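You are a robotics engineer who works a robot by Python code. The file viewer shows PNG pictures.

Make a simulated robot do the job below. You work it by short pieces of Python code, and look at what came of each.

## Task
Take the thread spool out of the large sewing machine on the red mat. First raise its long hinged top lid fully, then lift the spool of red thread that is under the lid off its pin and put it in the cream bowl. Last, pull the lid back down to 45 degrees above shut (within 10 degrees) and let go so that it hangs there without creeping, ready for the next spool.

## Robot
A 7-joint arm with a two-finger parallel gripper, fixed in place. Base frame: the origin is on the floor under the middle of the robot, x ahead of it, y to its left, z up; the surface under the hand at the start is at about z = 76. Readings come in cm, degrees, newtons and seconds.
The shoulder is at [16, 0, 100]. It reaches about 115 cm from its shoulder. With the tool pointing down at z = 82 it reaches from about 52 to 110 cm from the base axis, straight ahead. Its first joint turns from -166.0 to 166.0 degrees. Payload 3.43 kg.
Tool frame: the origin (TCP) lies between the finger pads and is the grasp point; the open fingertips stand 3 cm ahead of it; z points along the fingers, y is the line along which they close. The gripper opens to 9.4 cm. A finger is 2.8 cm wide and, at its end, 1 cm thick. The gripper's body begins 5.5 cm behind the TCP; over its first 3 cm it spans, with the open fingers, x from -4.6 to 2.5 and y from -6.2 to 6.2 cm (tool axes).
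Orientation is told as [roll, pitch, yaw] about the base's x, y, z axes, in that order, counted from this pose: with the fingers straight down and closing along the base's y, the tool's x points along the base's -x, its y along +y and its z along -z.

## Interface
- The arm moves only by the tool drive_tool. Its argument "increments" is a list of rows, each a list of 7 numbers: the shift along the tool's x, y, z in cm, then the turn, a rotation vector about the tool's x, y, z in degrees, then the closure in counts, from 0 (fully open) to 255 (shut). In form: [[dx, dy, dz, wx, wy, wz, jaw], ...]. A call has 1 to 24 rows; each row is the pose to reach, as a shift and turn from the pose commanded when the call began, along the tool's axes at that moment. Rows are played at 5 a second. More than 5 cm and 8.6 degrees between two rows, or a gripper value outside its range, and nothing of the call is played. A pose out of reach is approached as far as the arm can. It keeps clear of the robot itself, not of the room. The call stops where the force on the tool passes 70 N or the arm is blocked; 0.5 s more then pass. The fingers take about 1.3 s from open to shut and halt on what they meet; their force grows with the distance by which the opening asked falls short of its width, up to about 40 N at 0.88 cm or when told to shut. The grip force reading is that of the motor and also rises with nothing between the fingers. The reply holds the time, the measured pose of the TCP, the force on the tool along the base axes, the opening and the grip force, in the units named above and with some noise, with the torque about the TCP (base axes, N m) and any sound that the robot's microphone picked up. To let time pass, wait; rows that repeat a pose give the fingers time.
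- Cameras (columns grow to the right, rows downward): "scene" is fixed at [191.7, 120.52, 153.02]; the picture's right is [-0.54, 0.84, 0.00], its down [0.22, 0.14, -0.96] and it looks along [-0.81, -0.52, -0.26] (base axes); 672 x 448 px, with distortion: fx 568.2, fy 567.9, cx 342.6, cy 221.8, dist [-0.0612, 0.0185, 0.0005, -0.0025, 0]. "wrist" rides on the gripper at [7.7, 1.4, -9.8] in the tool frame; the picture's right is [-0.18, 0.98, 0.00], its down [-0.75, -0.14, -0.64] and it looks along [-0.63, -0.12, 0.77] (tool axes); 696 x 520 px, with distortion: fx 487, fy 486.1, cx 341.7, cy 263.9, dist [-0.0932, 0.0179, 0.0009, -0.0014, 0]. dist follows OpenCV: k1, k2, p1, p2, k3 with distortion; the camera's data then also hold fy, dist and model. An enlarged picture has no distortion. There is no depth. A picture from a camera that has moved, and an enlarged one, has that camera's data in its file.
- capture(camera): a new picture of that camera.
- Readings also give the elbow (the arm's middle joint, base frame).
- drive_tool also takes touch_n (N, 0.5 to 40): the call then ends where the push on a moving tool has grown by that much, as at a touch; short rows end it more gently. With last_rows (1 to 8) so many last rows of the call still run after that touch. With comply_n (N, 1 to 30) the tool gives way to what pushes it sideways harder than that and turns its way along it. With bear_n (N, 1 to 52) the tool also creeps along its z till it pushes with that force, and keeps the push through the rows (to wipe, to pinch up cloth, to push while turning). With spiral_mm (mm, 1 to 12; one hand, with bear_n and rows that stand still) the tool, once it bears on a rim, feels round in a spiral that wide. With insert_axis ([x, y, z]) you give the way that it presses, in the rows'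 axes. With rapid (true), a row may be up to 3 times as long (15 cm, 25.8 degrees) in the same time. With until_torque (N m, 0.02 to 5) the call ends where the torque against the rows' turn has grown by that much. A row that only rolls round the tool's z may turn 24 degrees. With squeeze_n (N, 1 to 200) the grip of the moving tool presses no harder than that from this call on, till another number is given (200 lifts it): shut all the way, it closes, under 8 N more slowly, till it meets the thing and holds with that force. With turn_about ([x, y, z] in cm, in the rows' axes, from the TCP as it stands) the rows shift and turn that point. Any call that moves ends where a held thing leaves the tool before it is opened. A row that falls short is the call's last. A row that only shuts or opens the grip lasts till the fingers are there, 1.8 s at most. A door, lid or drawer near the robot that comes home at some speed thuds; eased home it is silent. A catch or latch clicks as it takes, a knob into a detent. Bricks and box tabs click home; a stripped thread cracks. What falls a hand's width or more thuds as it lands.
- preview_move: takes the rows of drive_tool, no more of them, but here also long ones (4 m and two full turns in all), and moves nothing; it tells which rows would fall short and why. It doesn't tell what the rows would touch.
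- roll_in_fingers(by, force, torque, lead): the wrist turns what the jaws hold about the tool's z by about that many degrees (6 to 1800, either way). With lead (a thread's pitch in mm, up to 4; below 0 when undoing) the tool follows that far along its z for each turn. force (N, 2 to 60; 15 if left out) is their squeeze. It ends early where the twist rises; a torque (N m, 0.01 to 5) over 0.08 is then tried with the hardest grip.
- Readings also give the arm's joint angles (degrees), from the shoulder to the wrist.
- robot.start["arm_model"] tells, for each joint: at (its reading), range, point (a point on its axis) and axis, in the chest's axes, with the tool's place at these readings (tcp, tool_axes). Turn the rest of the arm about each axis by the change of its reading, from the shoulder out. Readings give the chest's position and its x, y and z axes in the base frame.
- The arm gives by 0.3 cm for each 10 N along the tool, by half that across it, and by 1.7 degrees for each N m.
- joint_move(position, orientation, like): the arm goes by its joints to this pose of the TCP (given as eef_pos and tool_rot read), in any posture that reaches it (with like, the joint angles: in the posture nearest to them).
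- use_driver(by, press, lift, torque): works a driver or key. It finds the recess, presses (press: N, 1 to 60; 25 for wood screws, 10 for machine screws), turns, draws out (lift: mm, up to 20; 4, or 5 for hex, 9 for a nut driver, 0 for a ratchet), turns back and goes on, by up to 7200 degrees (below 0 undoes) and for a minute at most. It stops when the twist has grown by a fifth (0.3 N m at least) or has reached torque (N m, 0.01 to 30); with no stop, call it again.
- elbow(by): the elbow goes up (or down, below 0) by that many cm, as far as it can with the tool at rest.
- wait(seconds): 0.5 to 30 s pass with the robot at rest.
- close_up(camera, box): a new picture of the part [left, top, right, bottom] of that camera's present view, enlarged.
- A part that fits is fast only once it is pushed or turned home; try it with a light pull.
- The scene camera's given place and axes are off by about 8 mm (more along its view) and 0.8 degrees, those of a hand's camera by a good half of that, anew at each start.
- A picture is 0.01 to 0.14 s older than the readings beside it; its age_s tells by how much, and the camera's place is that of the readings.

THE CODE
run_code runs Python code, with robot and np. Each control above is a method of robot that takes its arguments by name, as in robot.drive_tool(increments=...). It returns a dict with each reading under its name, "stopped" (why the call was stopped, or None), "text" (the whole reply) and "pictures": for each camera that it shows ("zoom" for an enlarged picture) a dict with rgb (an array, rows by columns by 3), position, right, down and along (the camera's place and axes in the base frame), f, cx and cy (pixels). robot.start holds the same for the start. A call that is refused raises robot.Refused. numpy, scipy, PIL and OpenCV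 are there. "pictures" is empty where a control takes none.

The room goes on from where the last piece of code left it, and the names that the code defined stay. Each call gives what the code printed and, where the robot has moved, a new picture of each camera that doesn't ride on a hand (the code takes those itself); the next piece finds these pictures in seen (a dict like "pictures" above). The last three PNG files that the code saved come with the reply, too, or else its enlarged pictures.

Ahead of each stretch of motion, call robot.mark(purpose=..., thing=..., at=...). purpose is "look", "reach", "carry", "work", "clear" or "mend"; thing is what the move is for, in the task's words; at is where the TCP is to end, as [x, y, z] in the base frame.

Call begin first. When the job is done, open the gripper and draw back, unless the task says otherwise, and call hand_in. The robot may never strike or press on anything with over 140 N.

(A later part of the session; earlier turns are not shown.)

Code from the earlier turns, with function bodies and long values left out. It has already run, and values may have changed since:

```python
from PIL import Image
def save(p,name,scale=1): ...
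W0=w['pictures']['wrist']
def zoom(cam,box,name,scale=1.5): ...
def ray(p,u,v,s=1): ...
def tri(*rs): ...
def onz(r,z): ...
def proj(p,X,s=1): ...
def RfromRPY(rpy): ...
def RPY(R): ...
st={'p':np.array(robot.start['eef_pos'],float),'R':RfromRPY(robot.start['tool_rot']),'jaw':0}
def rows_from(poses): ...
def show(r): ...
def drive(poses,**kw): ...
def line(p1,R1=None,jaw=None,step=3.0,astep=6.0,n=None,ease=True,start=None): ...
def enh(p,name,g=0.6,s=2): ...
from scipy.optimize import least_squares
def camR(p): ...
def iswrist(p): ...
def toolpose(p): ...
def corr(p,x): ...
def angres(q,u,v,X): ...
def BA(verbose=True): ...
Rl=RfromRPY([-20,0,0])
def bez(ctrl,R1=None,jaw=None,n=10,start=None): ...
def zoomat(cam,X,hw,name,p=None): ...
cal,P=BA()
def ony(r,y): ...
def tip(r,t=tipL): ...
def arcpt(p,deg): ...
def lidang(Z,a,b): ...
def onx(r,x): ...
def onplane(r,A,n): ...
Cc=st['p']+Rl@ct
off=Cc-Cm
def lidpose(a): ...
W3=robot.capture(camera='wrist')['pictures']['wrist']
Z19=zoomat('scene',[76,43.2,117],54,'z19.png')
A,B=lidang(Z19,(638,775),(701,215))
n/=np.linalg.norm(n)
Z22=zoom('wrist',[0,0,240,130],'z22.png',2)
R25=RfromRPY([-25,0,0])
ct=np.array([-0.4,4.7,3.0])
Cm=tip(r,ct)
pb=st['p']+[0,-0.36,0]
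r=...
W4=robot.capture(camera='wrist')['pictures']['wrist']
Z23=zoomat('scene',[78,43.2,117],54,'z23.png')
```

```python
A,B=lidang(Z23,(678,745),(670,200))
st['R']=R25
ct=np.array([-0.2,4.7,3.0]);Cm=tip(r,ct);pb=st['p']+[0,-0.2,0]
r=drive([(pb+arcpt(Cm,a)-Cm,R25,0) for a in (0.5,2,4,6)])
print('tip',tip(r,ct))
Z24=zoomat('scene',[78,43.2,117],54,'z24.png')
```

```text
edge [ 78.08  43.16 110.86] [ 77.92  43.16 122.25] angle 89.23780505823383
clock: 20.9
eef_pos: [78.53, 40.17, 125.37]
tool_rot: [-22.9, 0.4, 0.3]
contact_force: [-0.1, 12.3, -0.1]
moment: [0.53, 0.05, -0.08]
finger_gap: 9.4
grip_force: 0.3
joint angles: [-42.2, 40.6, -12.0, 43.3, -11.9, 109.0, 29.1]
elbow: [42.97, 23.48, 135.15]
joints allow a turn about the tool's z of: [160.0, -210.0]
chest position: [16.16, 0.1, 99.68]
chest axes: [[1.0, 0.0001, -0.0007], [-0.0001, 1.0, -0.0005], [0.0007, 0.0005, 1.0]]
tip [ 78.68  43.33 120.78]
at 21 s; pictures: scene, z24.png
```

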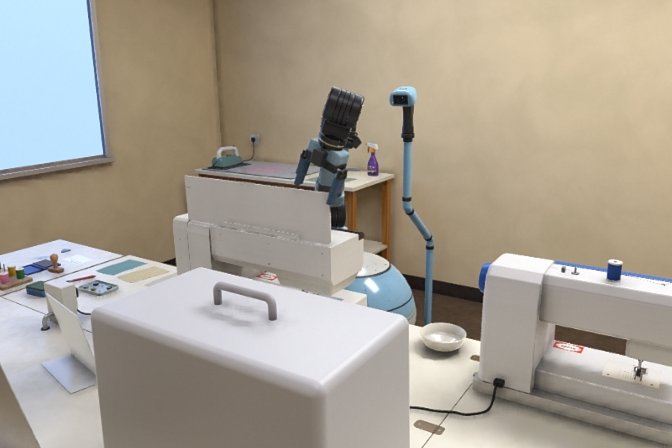

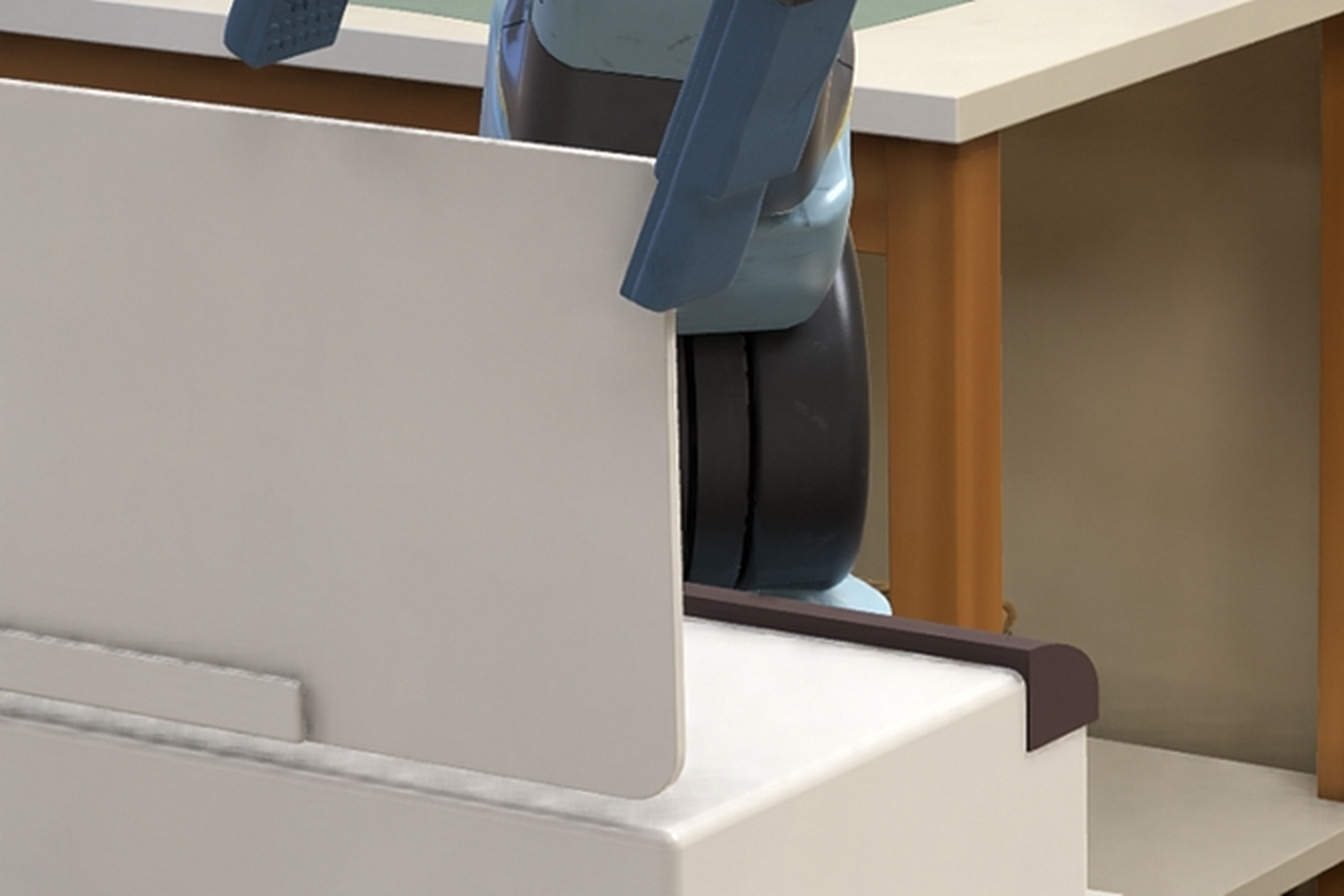

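```python
A,B=lidang(Z24,(677,745),(664,320))
print('finger',ony(ray(corr(Z24,cal),620,292,2),43.32),tip(r,np.array([-1.36,4.7,3])))
c=robot.capture(camera='wrist');print(c['text'],c.keys())
W5=c['pictures']['wrist'];save(W5,'w5.png',2)
Z25=zoom('wrist',[400,80,600,260],'z25.png',2)
Z26=zoomat('scene',[78,43.2,117],54,'z26.png')
```

```text
edge [ 78.11  43.16 110.87] [ 78.24  43.16 119.84] angle 90.78820616222426
finger [ 80.01  43.32 120.8 ] [ 79.84  43.34 120.77]
taken dict_keys(['stopped', 'text', 'taken', 'pictures'])
at 21 s; pictures: w5.png, z25.png, z26.png
```

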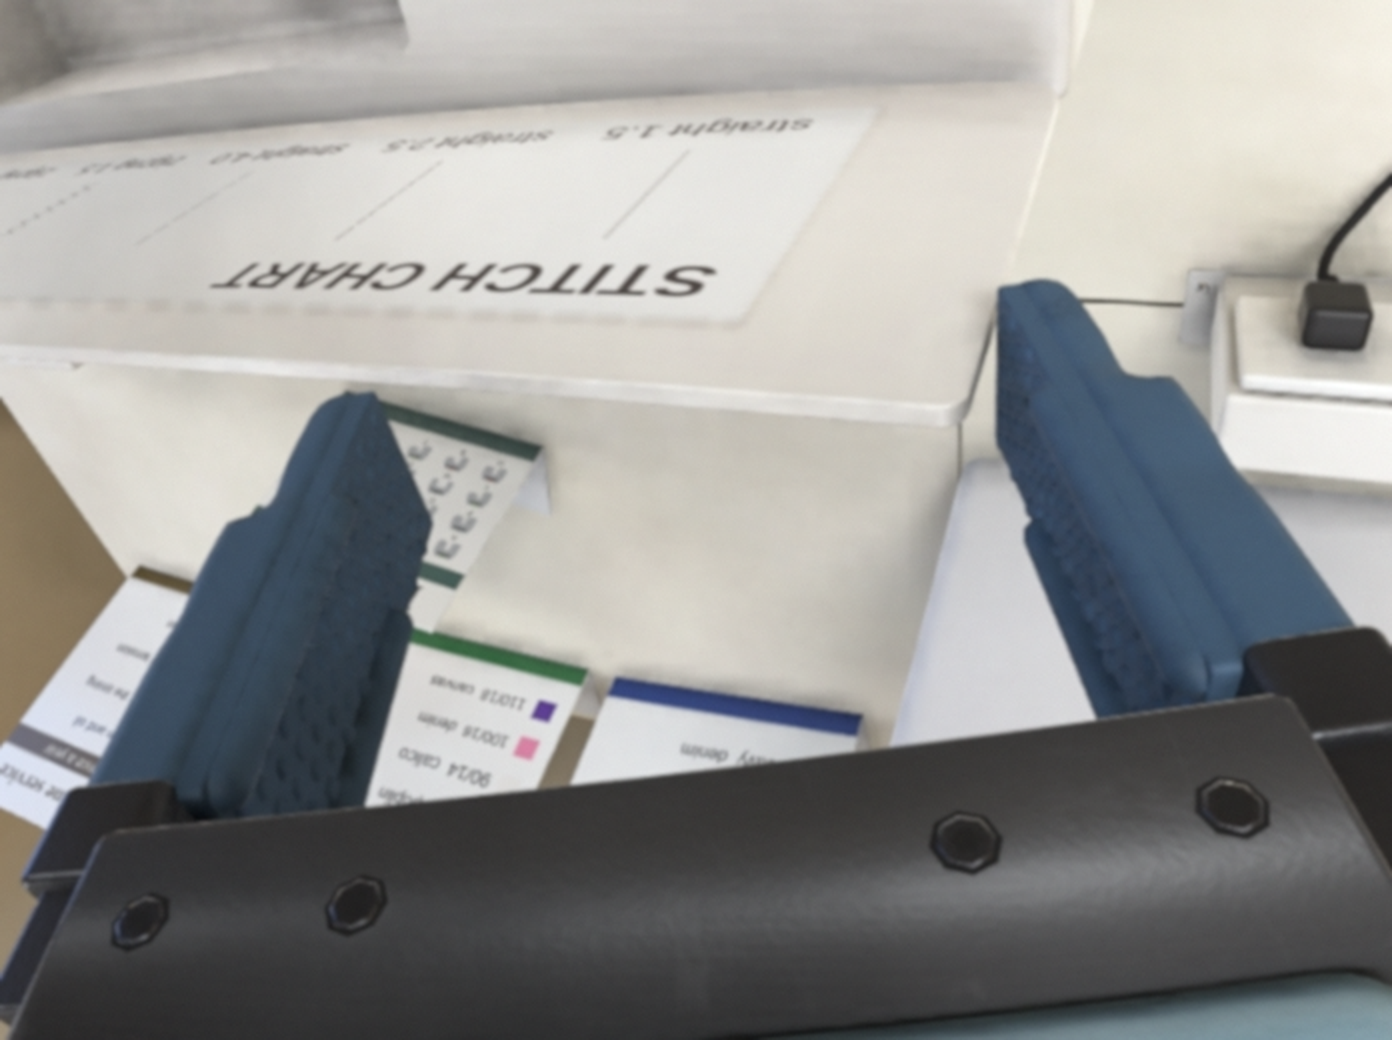

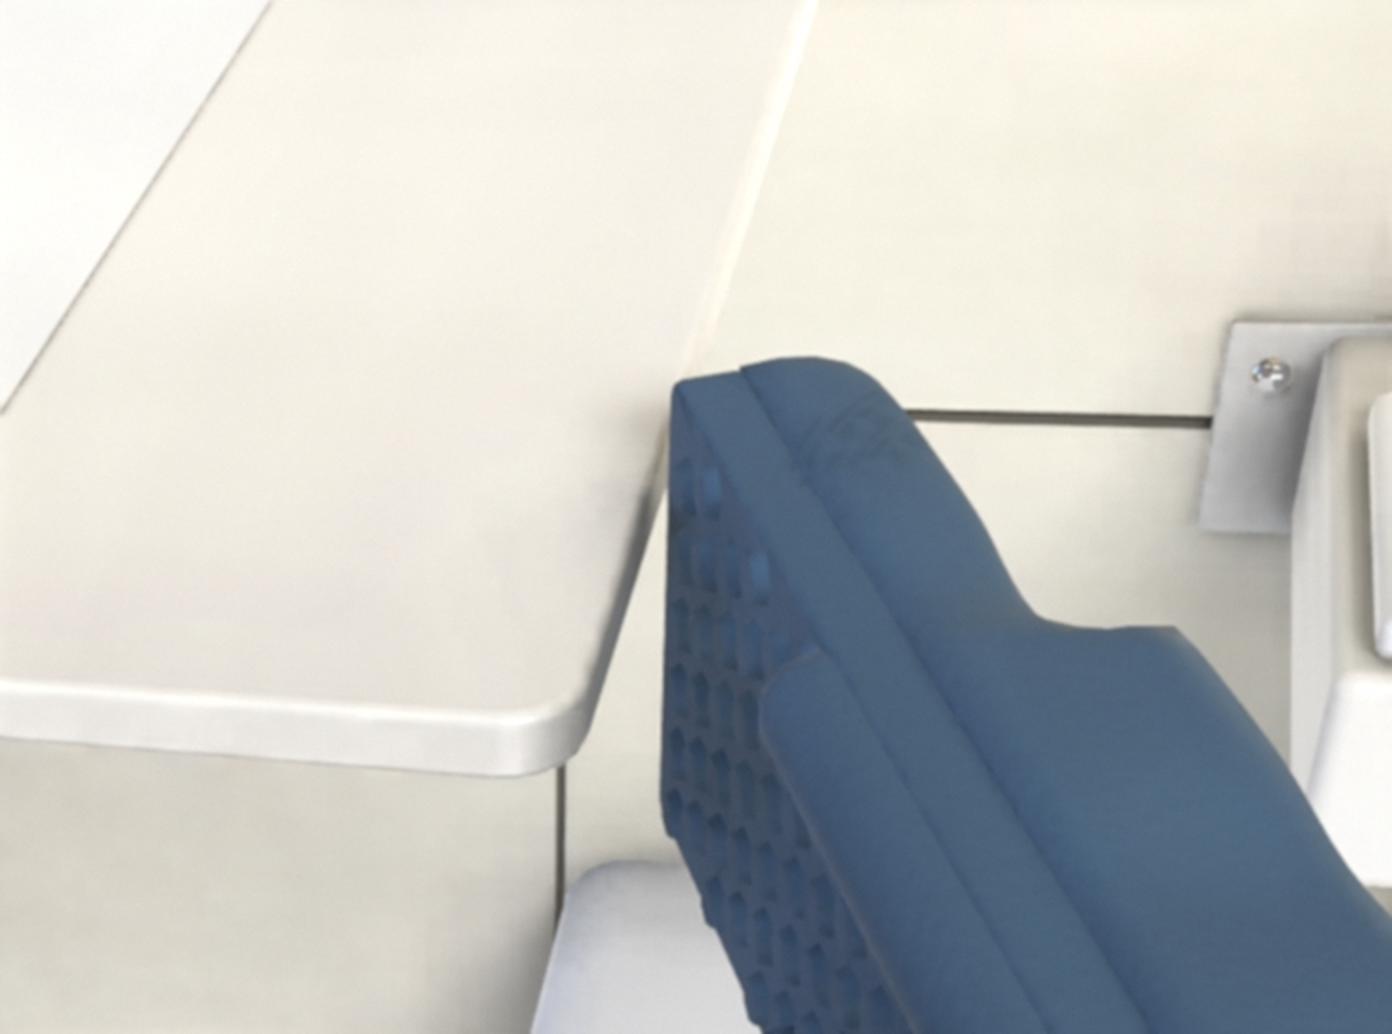

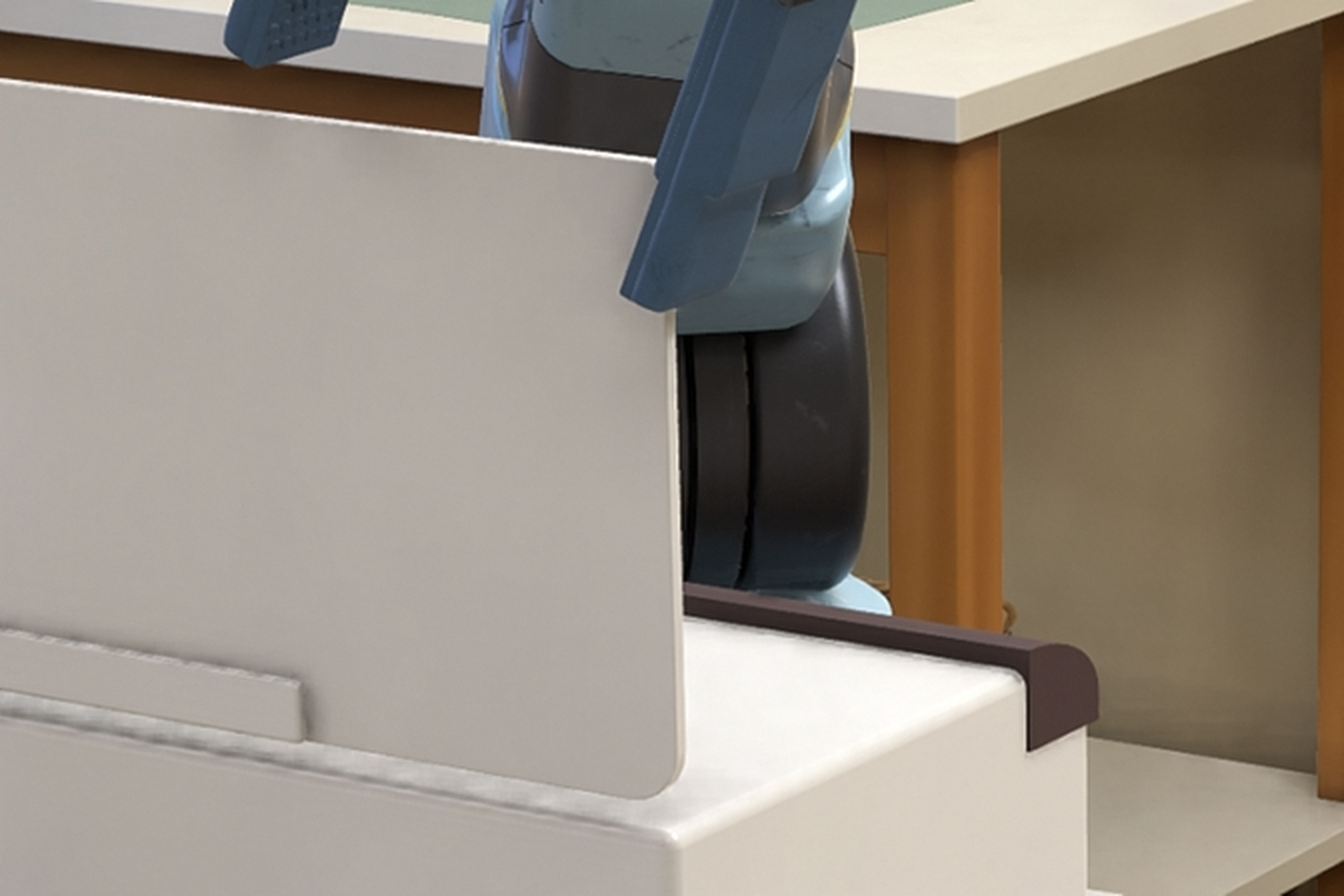

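```python
cr=np.array([-1.36,4.7,3.0])   # finger's far corner
print(tip(r,cr), st['p']+R25@cr)
robot.mark(purpose='work',thing='top lid of the sewing machine',at=list(np.round(np.array([80,40.5,120.3])-R25@cr,1)))
def at(c,R=R25,t=cr,j=0): return (np.array(c,float)-R@t,R,j)
c0=st['p']+R25@cr
r=drive([at(c) for c in [[c0[0]-0.2,43.7,120.5],[79.2,44.1,120.5],[77.8,44.1,120.5],[76.7,43.8,120.5],[76.4,42.7,120.5],[76.5,41.3,120.5],[76.9,40.5,120.5]]])
print('tip',tip(r,cr))
Cp=np.array([76.9,40.5,120.5])
r=drive([at(arcpt(Cp,a)) for a in np.arange(1.6,38.5,1.6)],touch_n=5)
print('tip',tip(r,cr))
Z26=zoomat('scene',[78,43.2,117],54,'z26.png')
```

```text
[ 79.84  43.34 120.77] [ 80.02  42.98 120.42]
clock: 22.7
eef_pos: [75.52, 37.13, 125.21]
tool_rot: [-24.0, 0.4, 0.3]
contact_force: [0.2, 0.8, -0.1]
moment: [0.02, 0.01, 0.02]
finger_gap: 9.4
grip_force: 0.1
joint angles: [-43.8, 33.6, -12.5, 56.1, -13.4, 104.0, 30.3]
elbow: [38.77, 20.72, 139.29]
joints allow a turn about the tool's z of: [180.0, -220.0]
chest position: [16.15, 0.06, 99.68]
chest axes: [[1.0, 0.0001, -0.0006], [-0.0001, 1.0, 0.0], [0.0006, 0.0, 1.0]]
tip [ 76.83  40.21 120.55]
clock: 25.9
eef_pos: [79.11, 37.07, 124.95]
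tool_rot: [-24.0, 0.5, 0.3]
contact_force: [-1.9, -0.5, -0.7]
moment: [-0.02, 0.05, 0.05]
finger_gap: 9.4
grip_force: 0.0
joint angles: [-41.2, 38.4, -12.5, 48.0, -13.2, 106.7, 27.6]
elbow: [42.44, 21.8, 136.44]
joints allow a turn about the tool's z of: [160.0, -210.0]
chest position: [16.15, 0.06, 99.68]
chest axes: [[1.0, 0.0, -0.0006], [0.0, 1.0, -0.0001], [0.0006, 0.0001, 1.0]]
stopped in row 14: the force on the tool changed by as much as was asked; the commanded pose now lies on the row's line, as far along as the tool got
tip [ 80.41  40.15 120.29]
at 26 s; pictures: scene, z26.png
```

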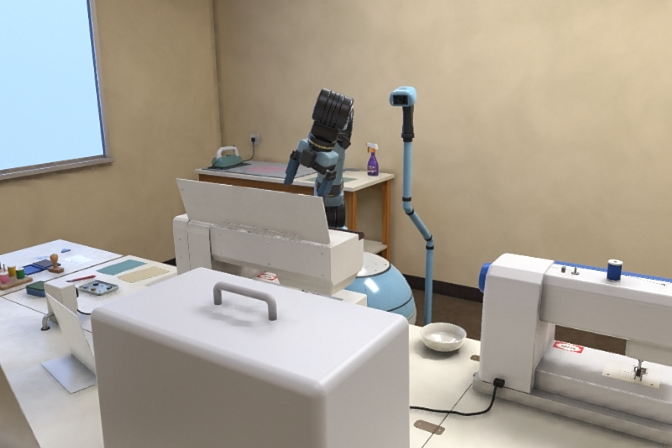

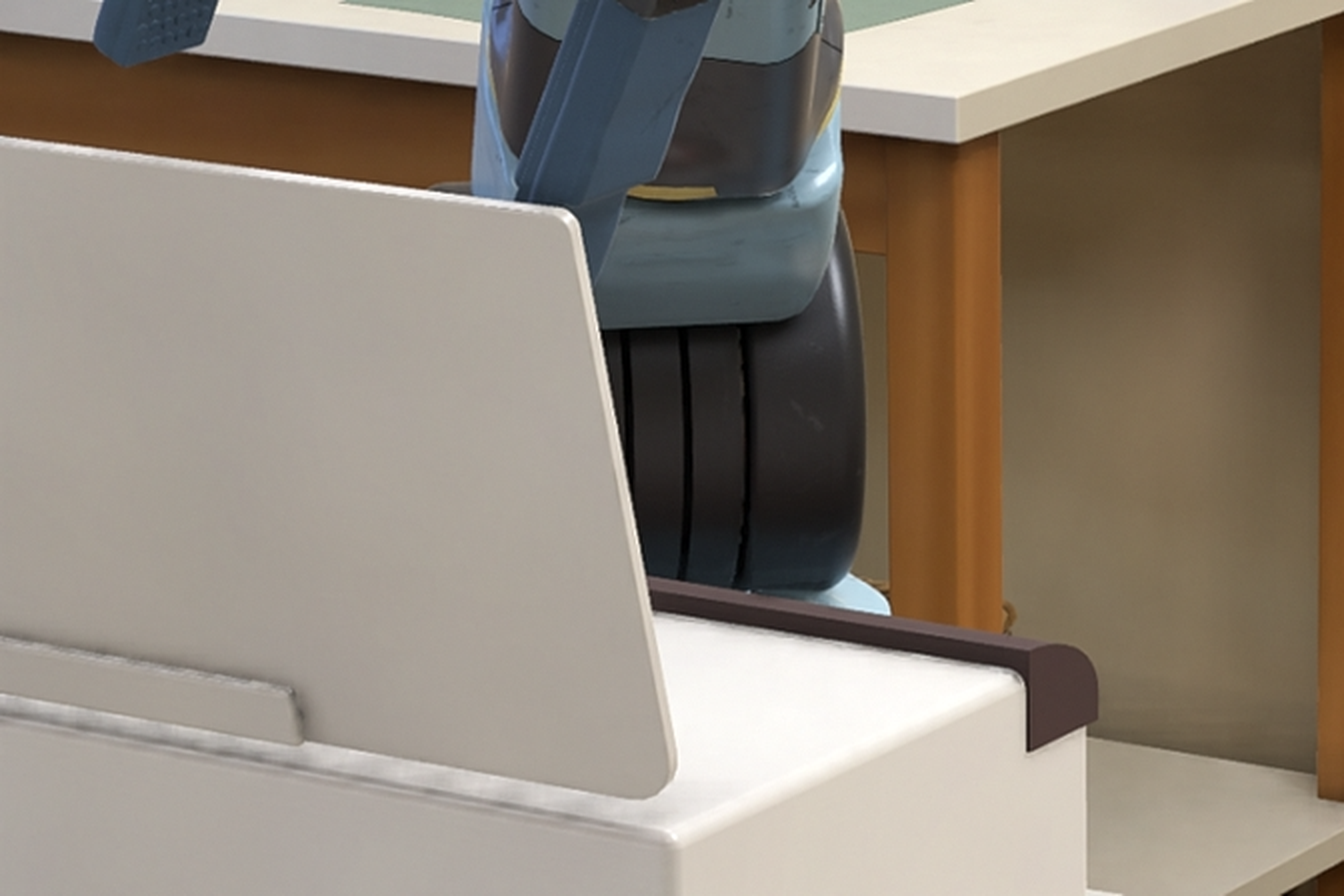

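```python
A,B=lidang(Z26,(668,745),(571,240))
st['R']=R25
r=drive([(st['p']+[0.22,0,-0.06],R25,0)]*2)
print('tip',tip(r,cr))
Z27=zoomat('scene',[78,43.2,117],54,'z27.png')
q=corr(Z22,cal)
print('well',[onz(ray(q,u,v,2),108.97) for u,v in [(1305,560),(1133,0),(135,585),(0,370)]])
for z in (107.5,108,108.5): print('spool',[onz(ray(q,u,v,2),z) for u,v in [(927,188),(885,42),(970,318),(823,130)]])
```

```text
edge [ 78.44  43.16 110.96] [ 81.43  43.16 122.13] angle 104.986726130605
clock: 26.6
eef_pos: [79.25, 37.34, 125.12]
tool_rot: [-24.0, 0.7, 0.6]
contact_force: [-4.9, 0.5, 1.1]
moment: [0.02, 0.3, 0.18]
finger_gap: 9.39
grip_force: 0.0
joint angles: [-41.1, 38.7, -12.4, 47.3, -13.1, 107.1, 27.3]
elbow: [42.5, 21.78, 136.39]
joints allow a turn about the tool's z of: [160.0, -210.0]
chest position: [16.13, 0.06, 99.69]
chest axes: [[1.0, 0.0, -0.0003], [0.0, 1.0, -0.0001], [0.0003, 0.0001, 1.0]]
tip [ 80.52  40.43 120.45]
well [array([ 75.87,  24.42, 108.97]), array([ 70.02,  24.58, 108.97]), array([ 75.91,   1.83, 108.97]), array([ 72.71,   1.8 , 108.97])]
spool [array([ 71.86,  19.35, 107.5 ]), array([ 70.31,  19.57, 107.5 ]), array([ 73.34,  19.23, 107.5 ]), array([ 71.13,  18.07, 107.5 ])]
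spool [array([ 71.76,  19.85, 108.  ]), array([ 70.24,  20.06, 108.  ]), array([ 73.21,  19.73, 108.  ]), array([ 71.04,  18.59, 108.  ])]
spool [array([ 71.66,  20.35, 108.5 ]), array([ 70.16,  20.56, 108.5 ]), array([ 73.08,  20.23, 108.5 ]), array([ 70.95,  19.12, 108.5 ])]
at 27 s; pictures: scene, z27.png
```

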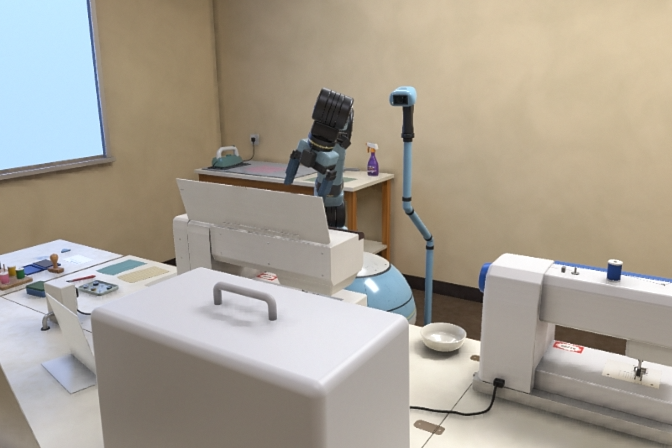

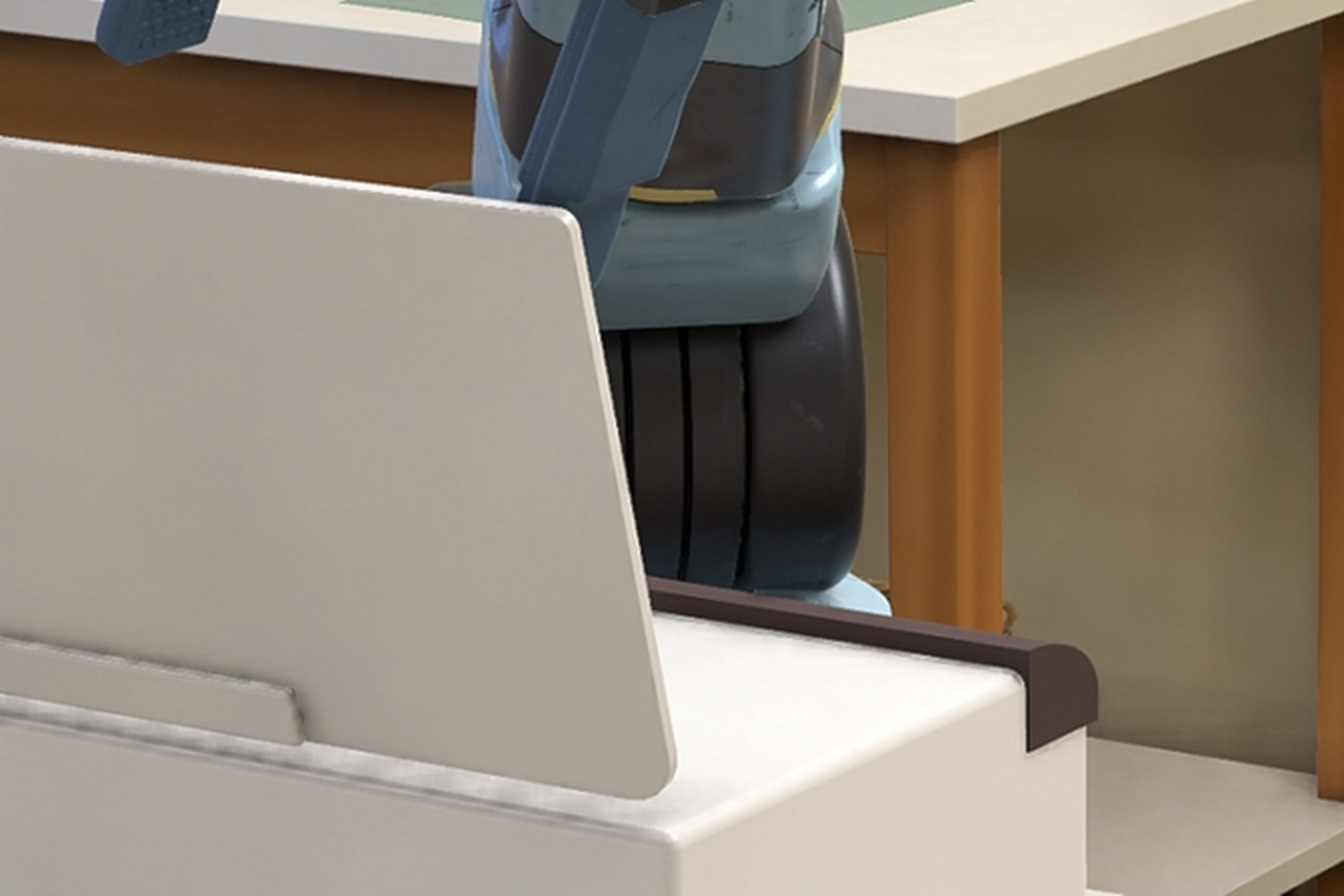

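```python
Rd=RfromRPY([0,0,0])
st['p']=np.array([79.33,37.3,125.05]);st['R']=RfromRPY([-24.2,0.4,0.3])
robot.mark(purpose='reach',thing='spool of red thread',at=[71.7,20,108.5])
r=drive(bez([[73,35,125],[71.5,20,123],[71.5,19.9,114.5]],Rd,jaw=119,n=11))
pose6=(np.array(r['eef_pos']),RfromRPY(r['tool_rot']))
W6=robot.capture(camera='wrist')['pictures']['wrist'];save(W6,'w6.png',2)
Z28=zoomat('wrist',[71.7,20,107.5],130,'z28.png')
```

```text
clock: 29.3
eef_pos: [71.47, 19.92, 114.23]
tool_rot: [0.2, -0.1, 0.1]
contact_force: [0.0, 1.3, -0.9]
moment: [-0.01, -0.01, 0.0]
finger_gap: 5.02
grip_force: 0.0
joint angles: [-29.1, 14.2, -11.5, 97.7, 3.2, 68.3, 16.7]
elbow: [30.62, 6.78, 147.12]
joints allow a turn about the tool's z of: [210.0, -200.0]
chest position: [16.15, 0.06, 99.68]
chest axes: [[1.0, 0.0, -0.0006], [0.0, 1.0, 0.0], [0.0006, 0.0, 1.0]]
at 29 s; pictures: scene, w6.png, z28.png
```

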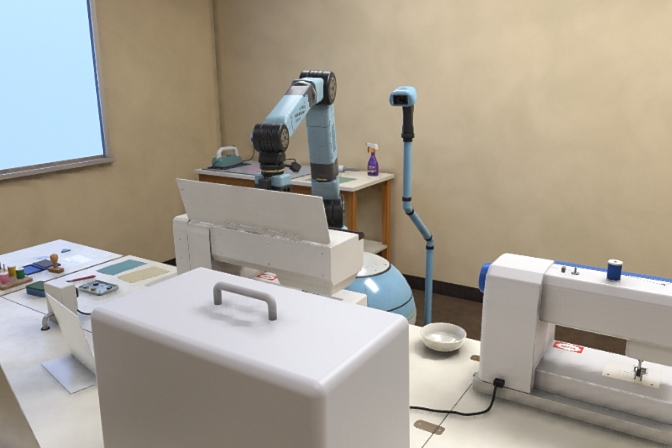

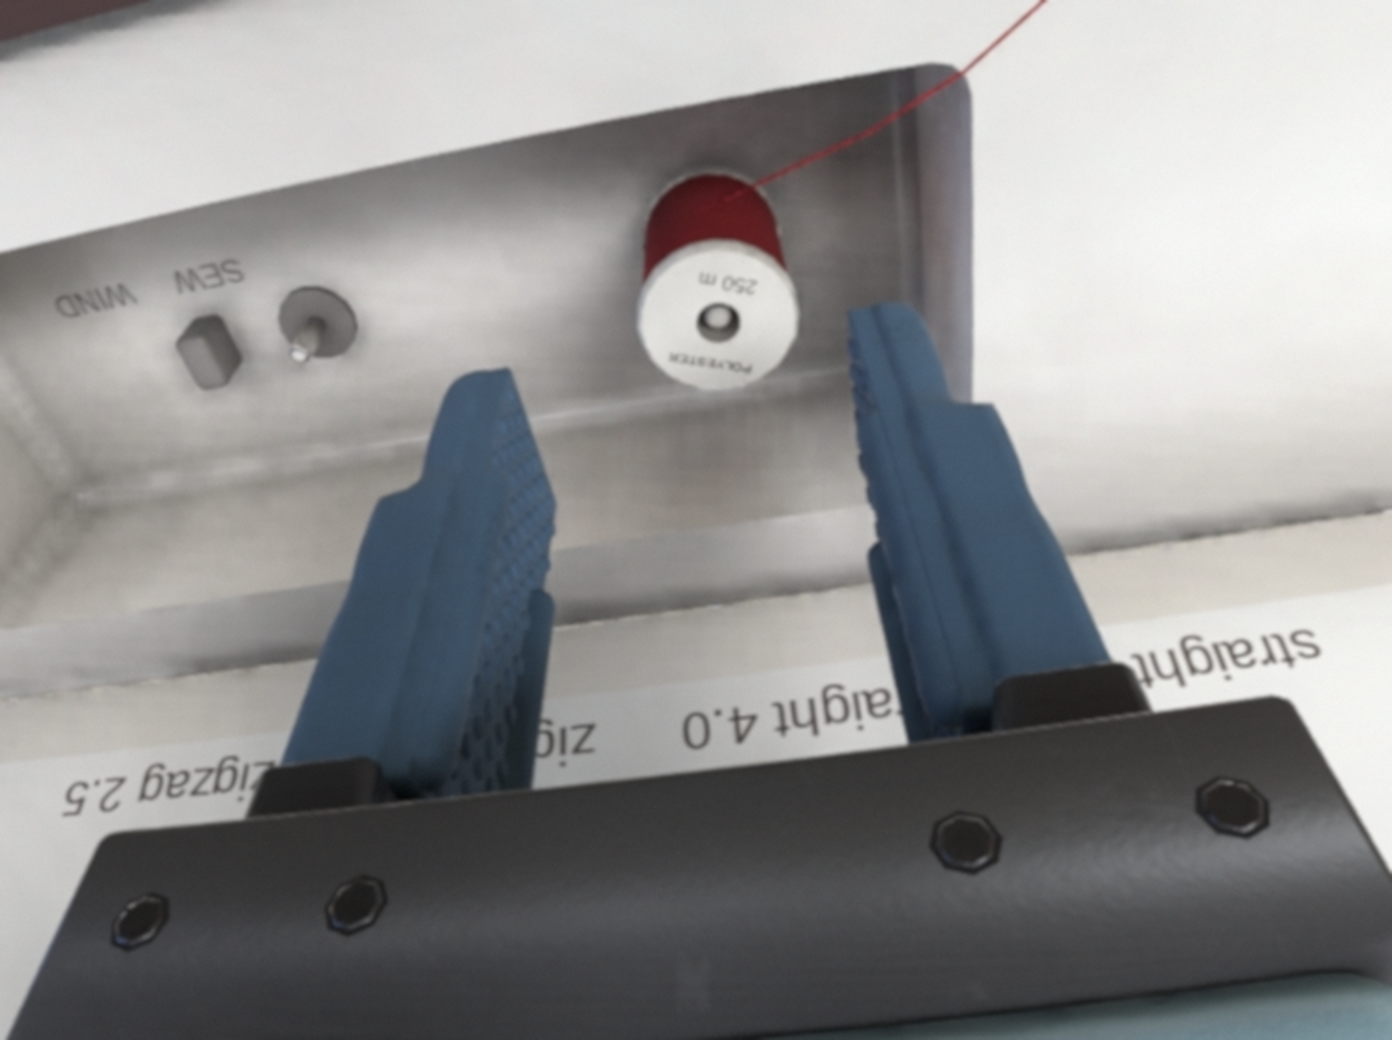

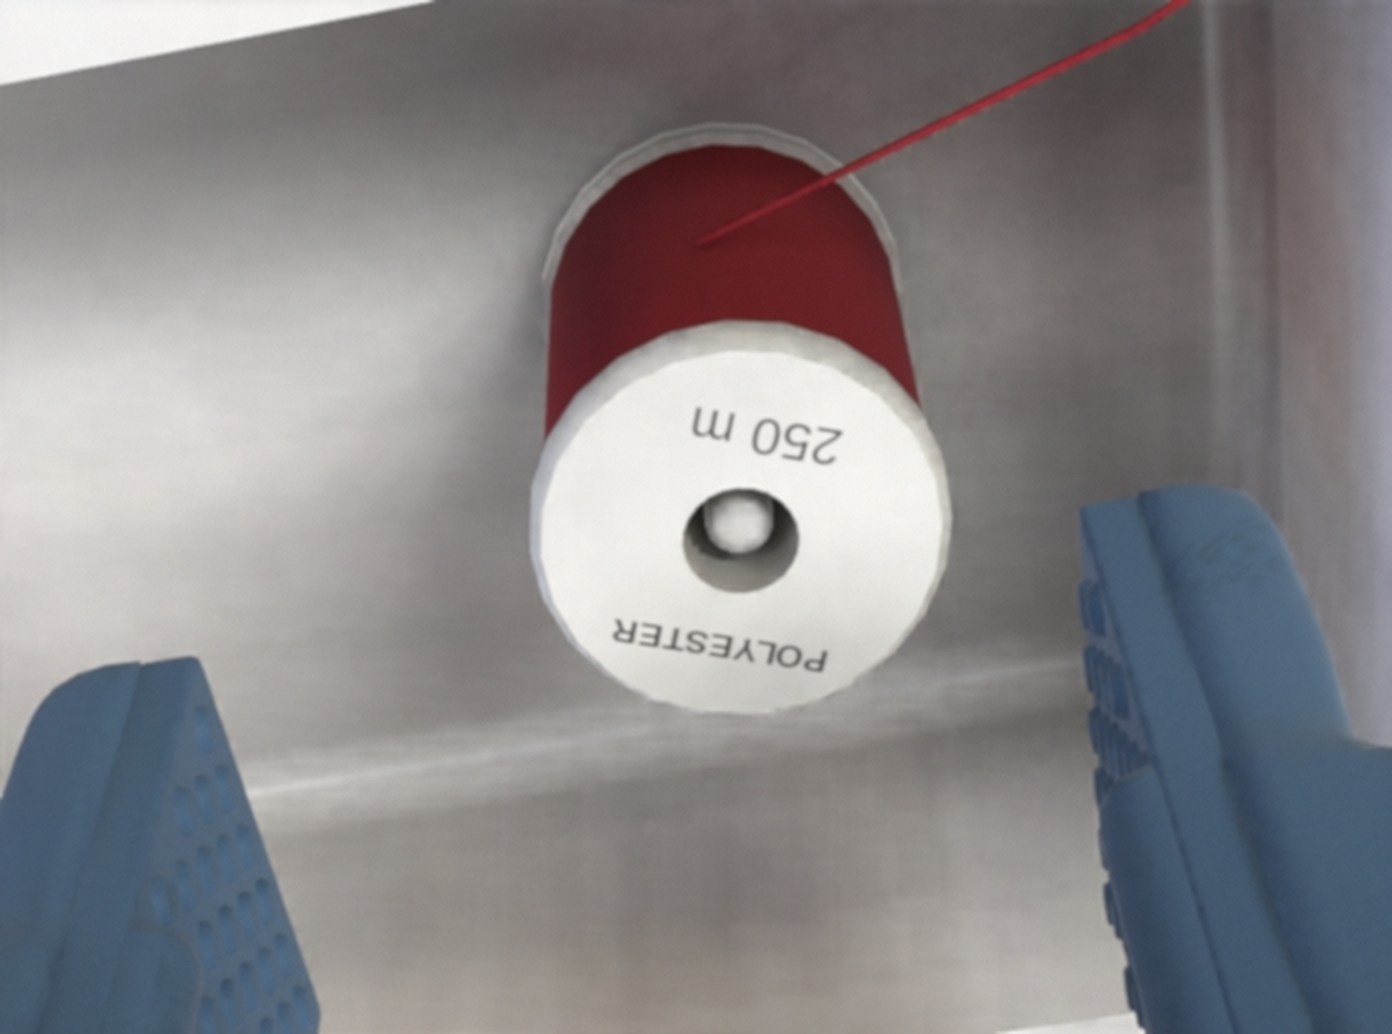

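```python
S,e=tri(ray(corr(Z22,cal),927,188,2),ray(corr(Z28,cal),741,540,2));print(S,e)
q=corr(Z28,cal)
print([onz(ray(q,u,v,2),S[2]-0.1) for u,v in [(531,520),(951,520),(741,714),(741,335)]])
print('base',onx(ray(q,725,126,2),S[0]-1.52))
print('well',[onz(ray(corr(W6,cal),u,v,2),108.97) for u,v in [(972,200),(972,380),(700,103)]])
print('winder base',tri(ray(corr(Z22,cal),638,183,2),ray(corr(W6,cal),318,322,2)))
Z29=zoom('scene',[400,300,500,367],'z29.png',2)
im=Image.fromarray(W0['rgb']).crop((430,0,630,120)).resize((1200,720),Image.LANCZOS);im.save('w0c.png')
```

```text
[ 71.55  20.32 108.36] [0.15 0.15]
[array([ 71.02,  18.95, 108.26]), array([ 71.56,  21.81, 108.26]), array([ 72.84,  20.14, 108.26]), array([ 69.96,  20.59, 108.26])]
base [ 70.03  20.6  104.2 ]
well [array([ 69.58,  24.77, 108.97]), array([ 73.03,  24.76, 108.97]), array([ 67.33,  20.71, 108.97])]
winder base (array([ 71.9 ,  11.18, 104.47]), array([0.18, 0.18]))
at 29 s; pictures: z29.png, w0c.png
```

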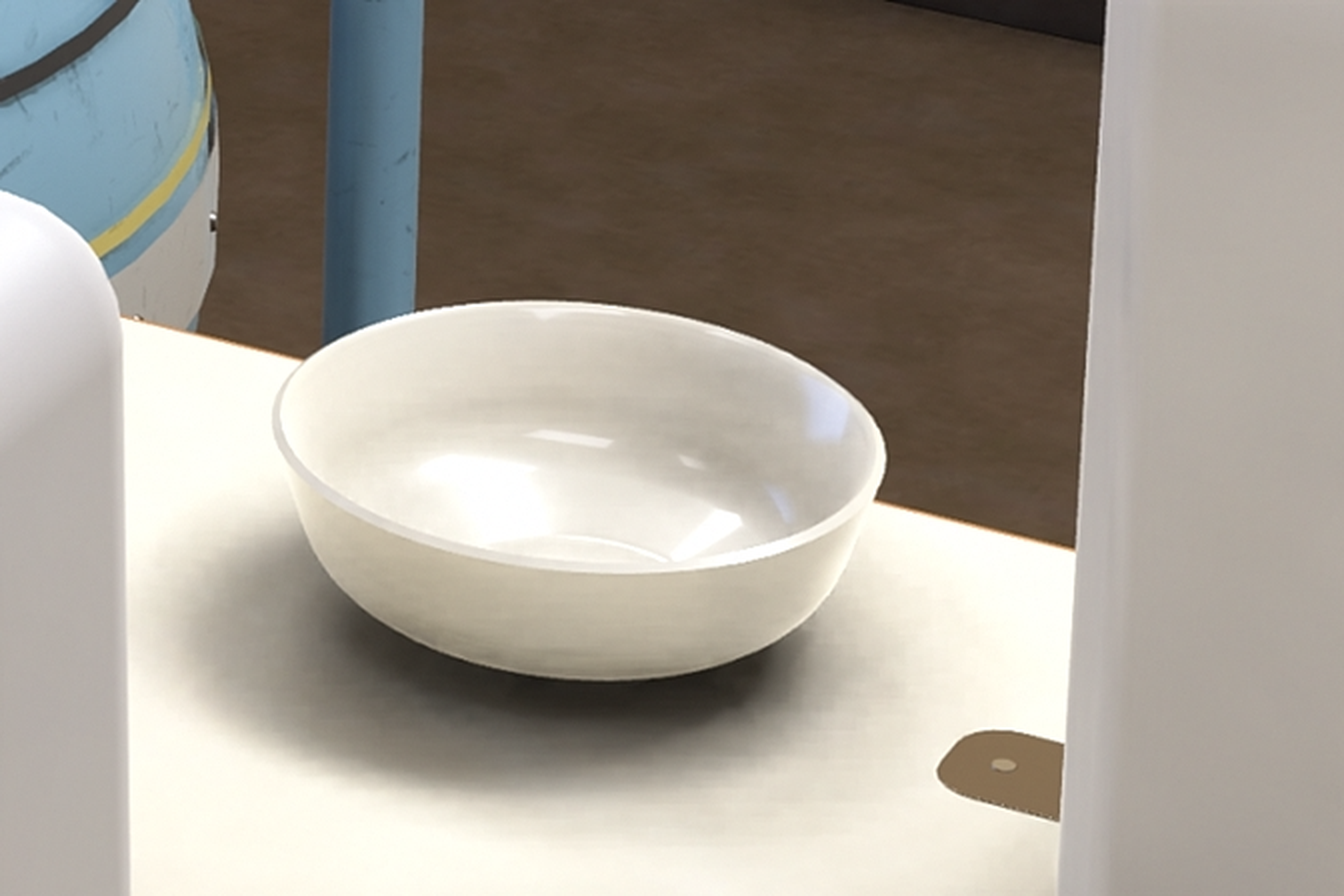

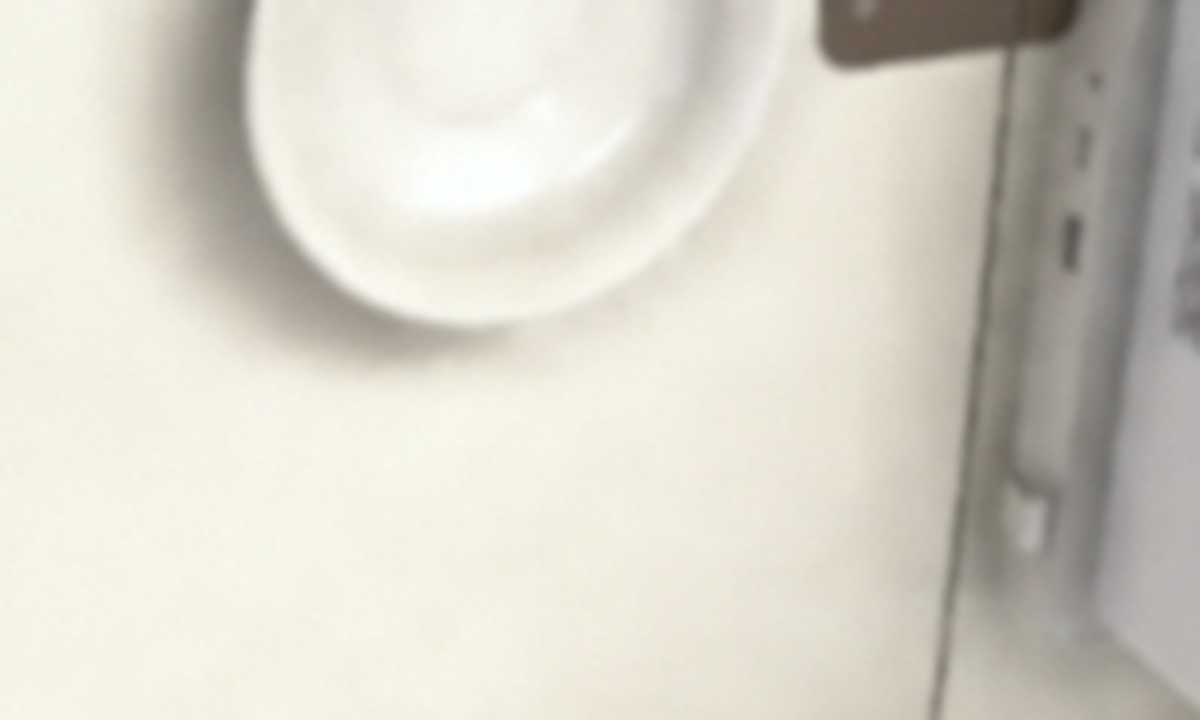

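```python
rs=[ray(corr(Z29,cal),u,v,2) for u,v in [(273,420),(305,359),(415,311),(550,299),(700,320),(830,377),(887,460),(800,548),(620,574),(420,541),(310,484)]]
rs+=[ray(corr(W0,cal),430+u/6-0.42,v/6-0.42) for u,v in [(258,5),(245,90),(270,210),(360,298),(470,326),(600,290),(700,205),(770,90)]]
s=least_squares(lambda x:[np.linalg.norm(onz(a,x[2])[:2]-x[:2])-x[3] for a in rs],[54,65,81,6.5]);print('bowl',s.x,s.fun)
Bw=s.x
print('table',tri(ray(corr(Z29,cal),1003,765,2),ray(corr(W0,cal),430+863/6-.42,5/6-.42)))
print('2nd machine base',[onz(ray(corr(W0,cal),430+u/6,v/6),76) for u,v in [(1010,560),(1060,60)]])
robot.mark(purpose='reach',thing='spool of red thread',at=[71.45,20.33,108.7])
r=drive(bez([[71.45,20.33,113],[71.45,20.33,111],[71.45,20.33,108.8]],Rd,jaw=130,n=6))
if abs(r['contact_force'][2])<4:
    r=drive([(st['p'],Rd,255)],squeeze_n=12)
W7=robot.capture(camera='wrist')['pictures']['wrist'];save(W7,'w7.png',2)
```

```text
bowl [54.02 64.77 80.23  6.55] [-0.1  -0.06  0.04  0.08  0.01 -0.06  0.04  0.15  0.05 -0.09 -0.09 -0.1  -0.    0.16  0.11  0.11 -0.01 -0.16 -0.08]
table (array([55.45, 74.97, 75.76]), array([0.08, 0.08]))
2nd machine base [array([71.06, 80.44, 76.  ]), array([57.55, 80.13, 76.  ])]
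clock: 30.8
eef_pos: [71.48, 20.26, 108.63]
tool_rot: [0.1, 0.0, 0.1]
contact_force: [-0.4, -0.3, 1.1]
moment: [-0.02, 0.0, 0.01]
finger_gap: 4.68
grip_force: 0.1
joint angles: [-28.9, 16.6, -10.9, 102.1, 3.7, 61.7, 16.6]
elbow: [32.45, 8.54, 146.52]
joints allow a turn about the tool's z of: [210.0, -200.0]
chest position: [16.15, 0.05, 99.68]
chest axes: [[1.0, 0.0, -0.0006], [0.0, 1.0, 0.0], [0.0006, 0.0, 1.0]]
clock: 32.8
eef_pos: [71.55, 20.15, 108.79]
tool_rot: [0.5, 0.1, 0.1]
contact_force: [0.1, 0.7, 1.1]
mean force: [-0.07, 0.36, 0.48]
moment: [-0.01, -0.03, 0.04]
finger_gap: 2.75
grip_force: 11.4
joint angles: [-28.8, 16.5, -10.8, 102.2, 3.8, 61.5, 16.5]
elbow: [32.25, 8.09, 146.88]
joints allow a turn about the tool's z of: [210.0, -200.0]
chest position: [16.15, 0.06, 99.68]
chest axes: [[1.0, 0.0, -0.0006], [0.0, 1.0, -0.0001], [0.0006, 0.0001, 1.0]]
at 33 s; pictures: scene, w7.png
```

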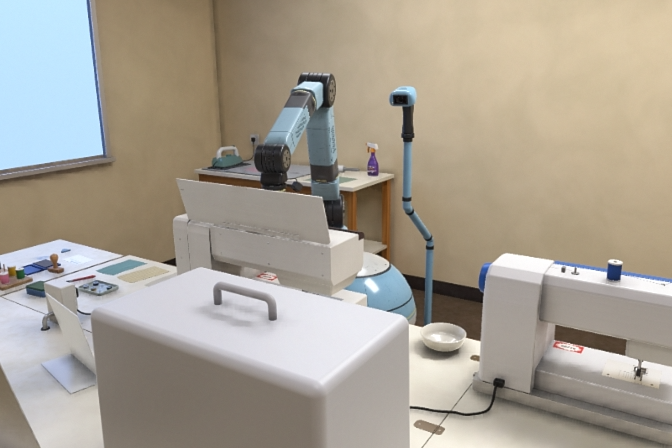

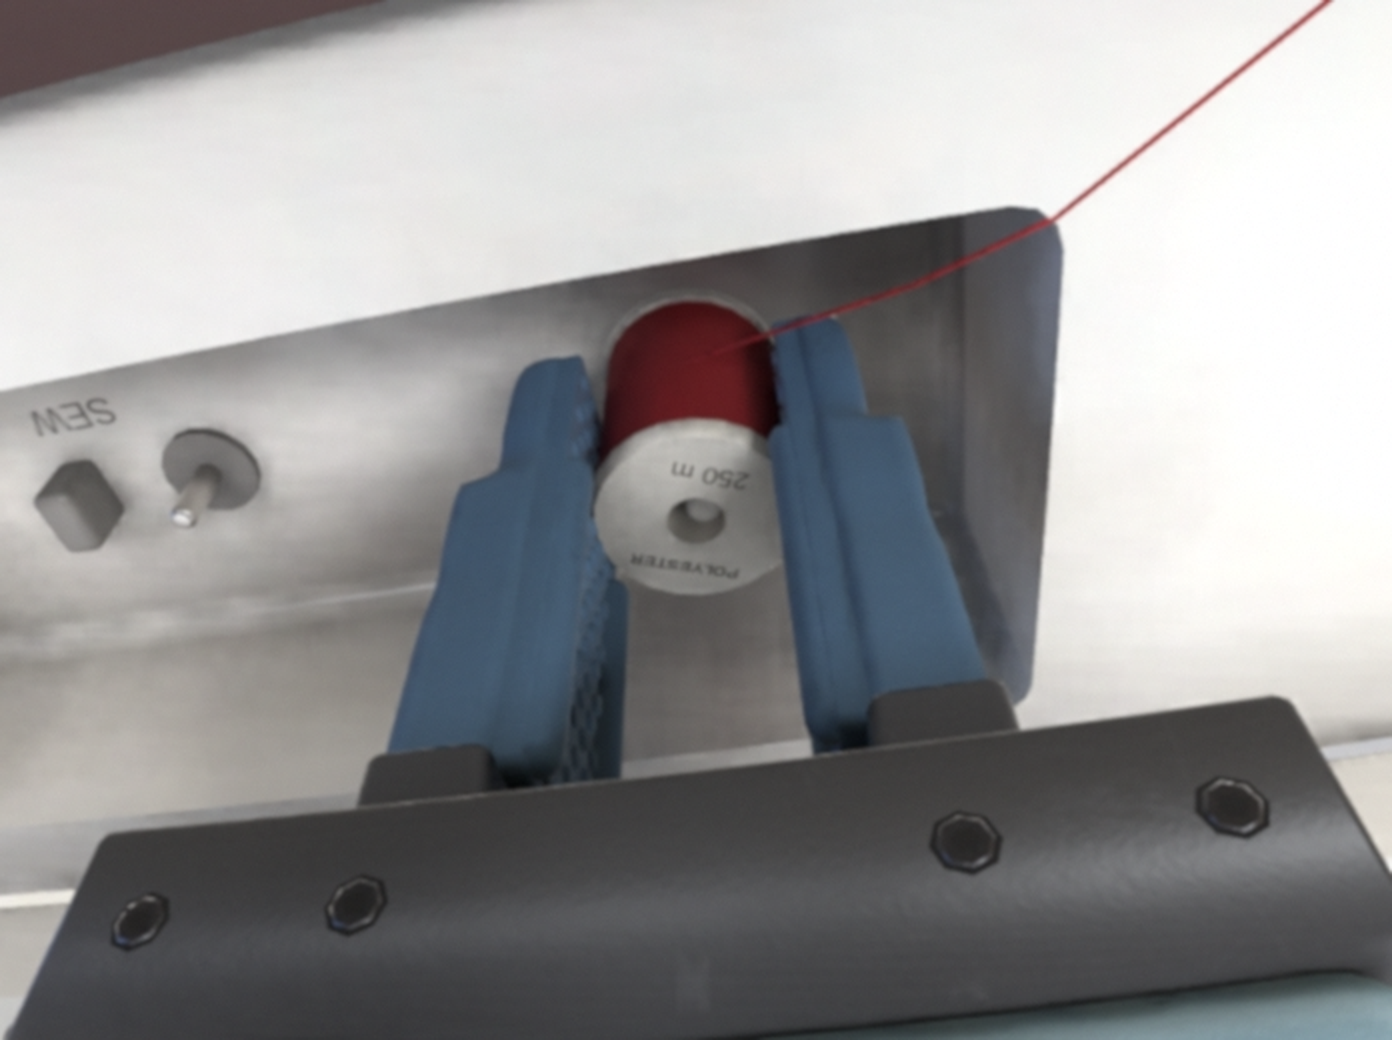

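```python
robot.mark(purpose='carry',thing='spool of red thread',at=[54.0,64.8,81.0])
p=st['p'].copy()
r=drive([(p+[0,0.04,dz],Rd,255) for dz in (0.3,0.9,1.7,2.7,3.8,5.0,6.4,7.8)])
W8=robot.capture(camera='wrist')['pictures']['wrist'];save(W8,'w8.png',2)
path=bez([[66,22,121],[53,42,120],[54,64.8,112],[54,64.8,87]],Rd,n=24)
print(max(np.linalg.norm(a[0]-b[0]) for a,b in zip(path[:-1],path[1:])))
print(np.array([a[0] for a in path]))
print(robot.preview_move(increments=rows_from(path))['text'])
```

```text
clock: 34.9
eef_pos: [71.51, 20.2, 116.46]
tool_rot: [0.5, 0.1, 0.1]
contact_force: [0.2, 0.7, -0.2]
moment: [0.02, 0.02, 0.0]
finger_gap: 2.75
grip_force: 11.9
joint angles: [-28.7, 13.7, -10.7, 95.5, 3.0, 70.9, 17.3]
elbow: [30.38, 7.26, 147.49]
joints allow a turn about the tool's z of: [160.0, -200.0]
chest position: [16.15, 0.05, 99.68]
chest axes: [[1.0, 0.0, -0.0006], [0.0, 1.0, 0.0], [0.0006, 0.0, 1.0]]
4.085593258196436
[[ 71.09  20.5  116.87]
 [ 70.54  20.78 117.23]
 [ 69.8   21.29 117.64]
 [ 68.85  22.11 118.05]
 [ 67.7   23.3  118.42]
 [ 66.39  24.92 118.69]
 [ 64.94  26.98 118.83]
 [ 63.42  29.49 118.79]
 [ 61.87  32.4  118.52]
 [ 60.37  35.65 117.98]
 [ 58.97  39.14 117.14]
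 [ 57.72  42.77 115.97]
 [ 56.65  46.41 114.46]
 [ 55.78  49.94 112.6 ]
 [ 55.11  53.23 110.41]
 [ 54.63  56.18 107.91]
 [ 54.32  58.71 105.15]
 [ 54.13  60.78 102.21]
 [ 54.03  62.36  99.18]
 [ 54.    63.49  96.17]
 [ 53.99  64.21  93.3 ]
 [ 53.99  64.6   90.73]
 [ 54.    64.77  88.58]
 [ 54.    64.8   87.  ]]
every row is in reach
at 35 s; pictures: scene, w8.png
```

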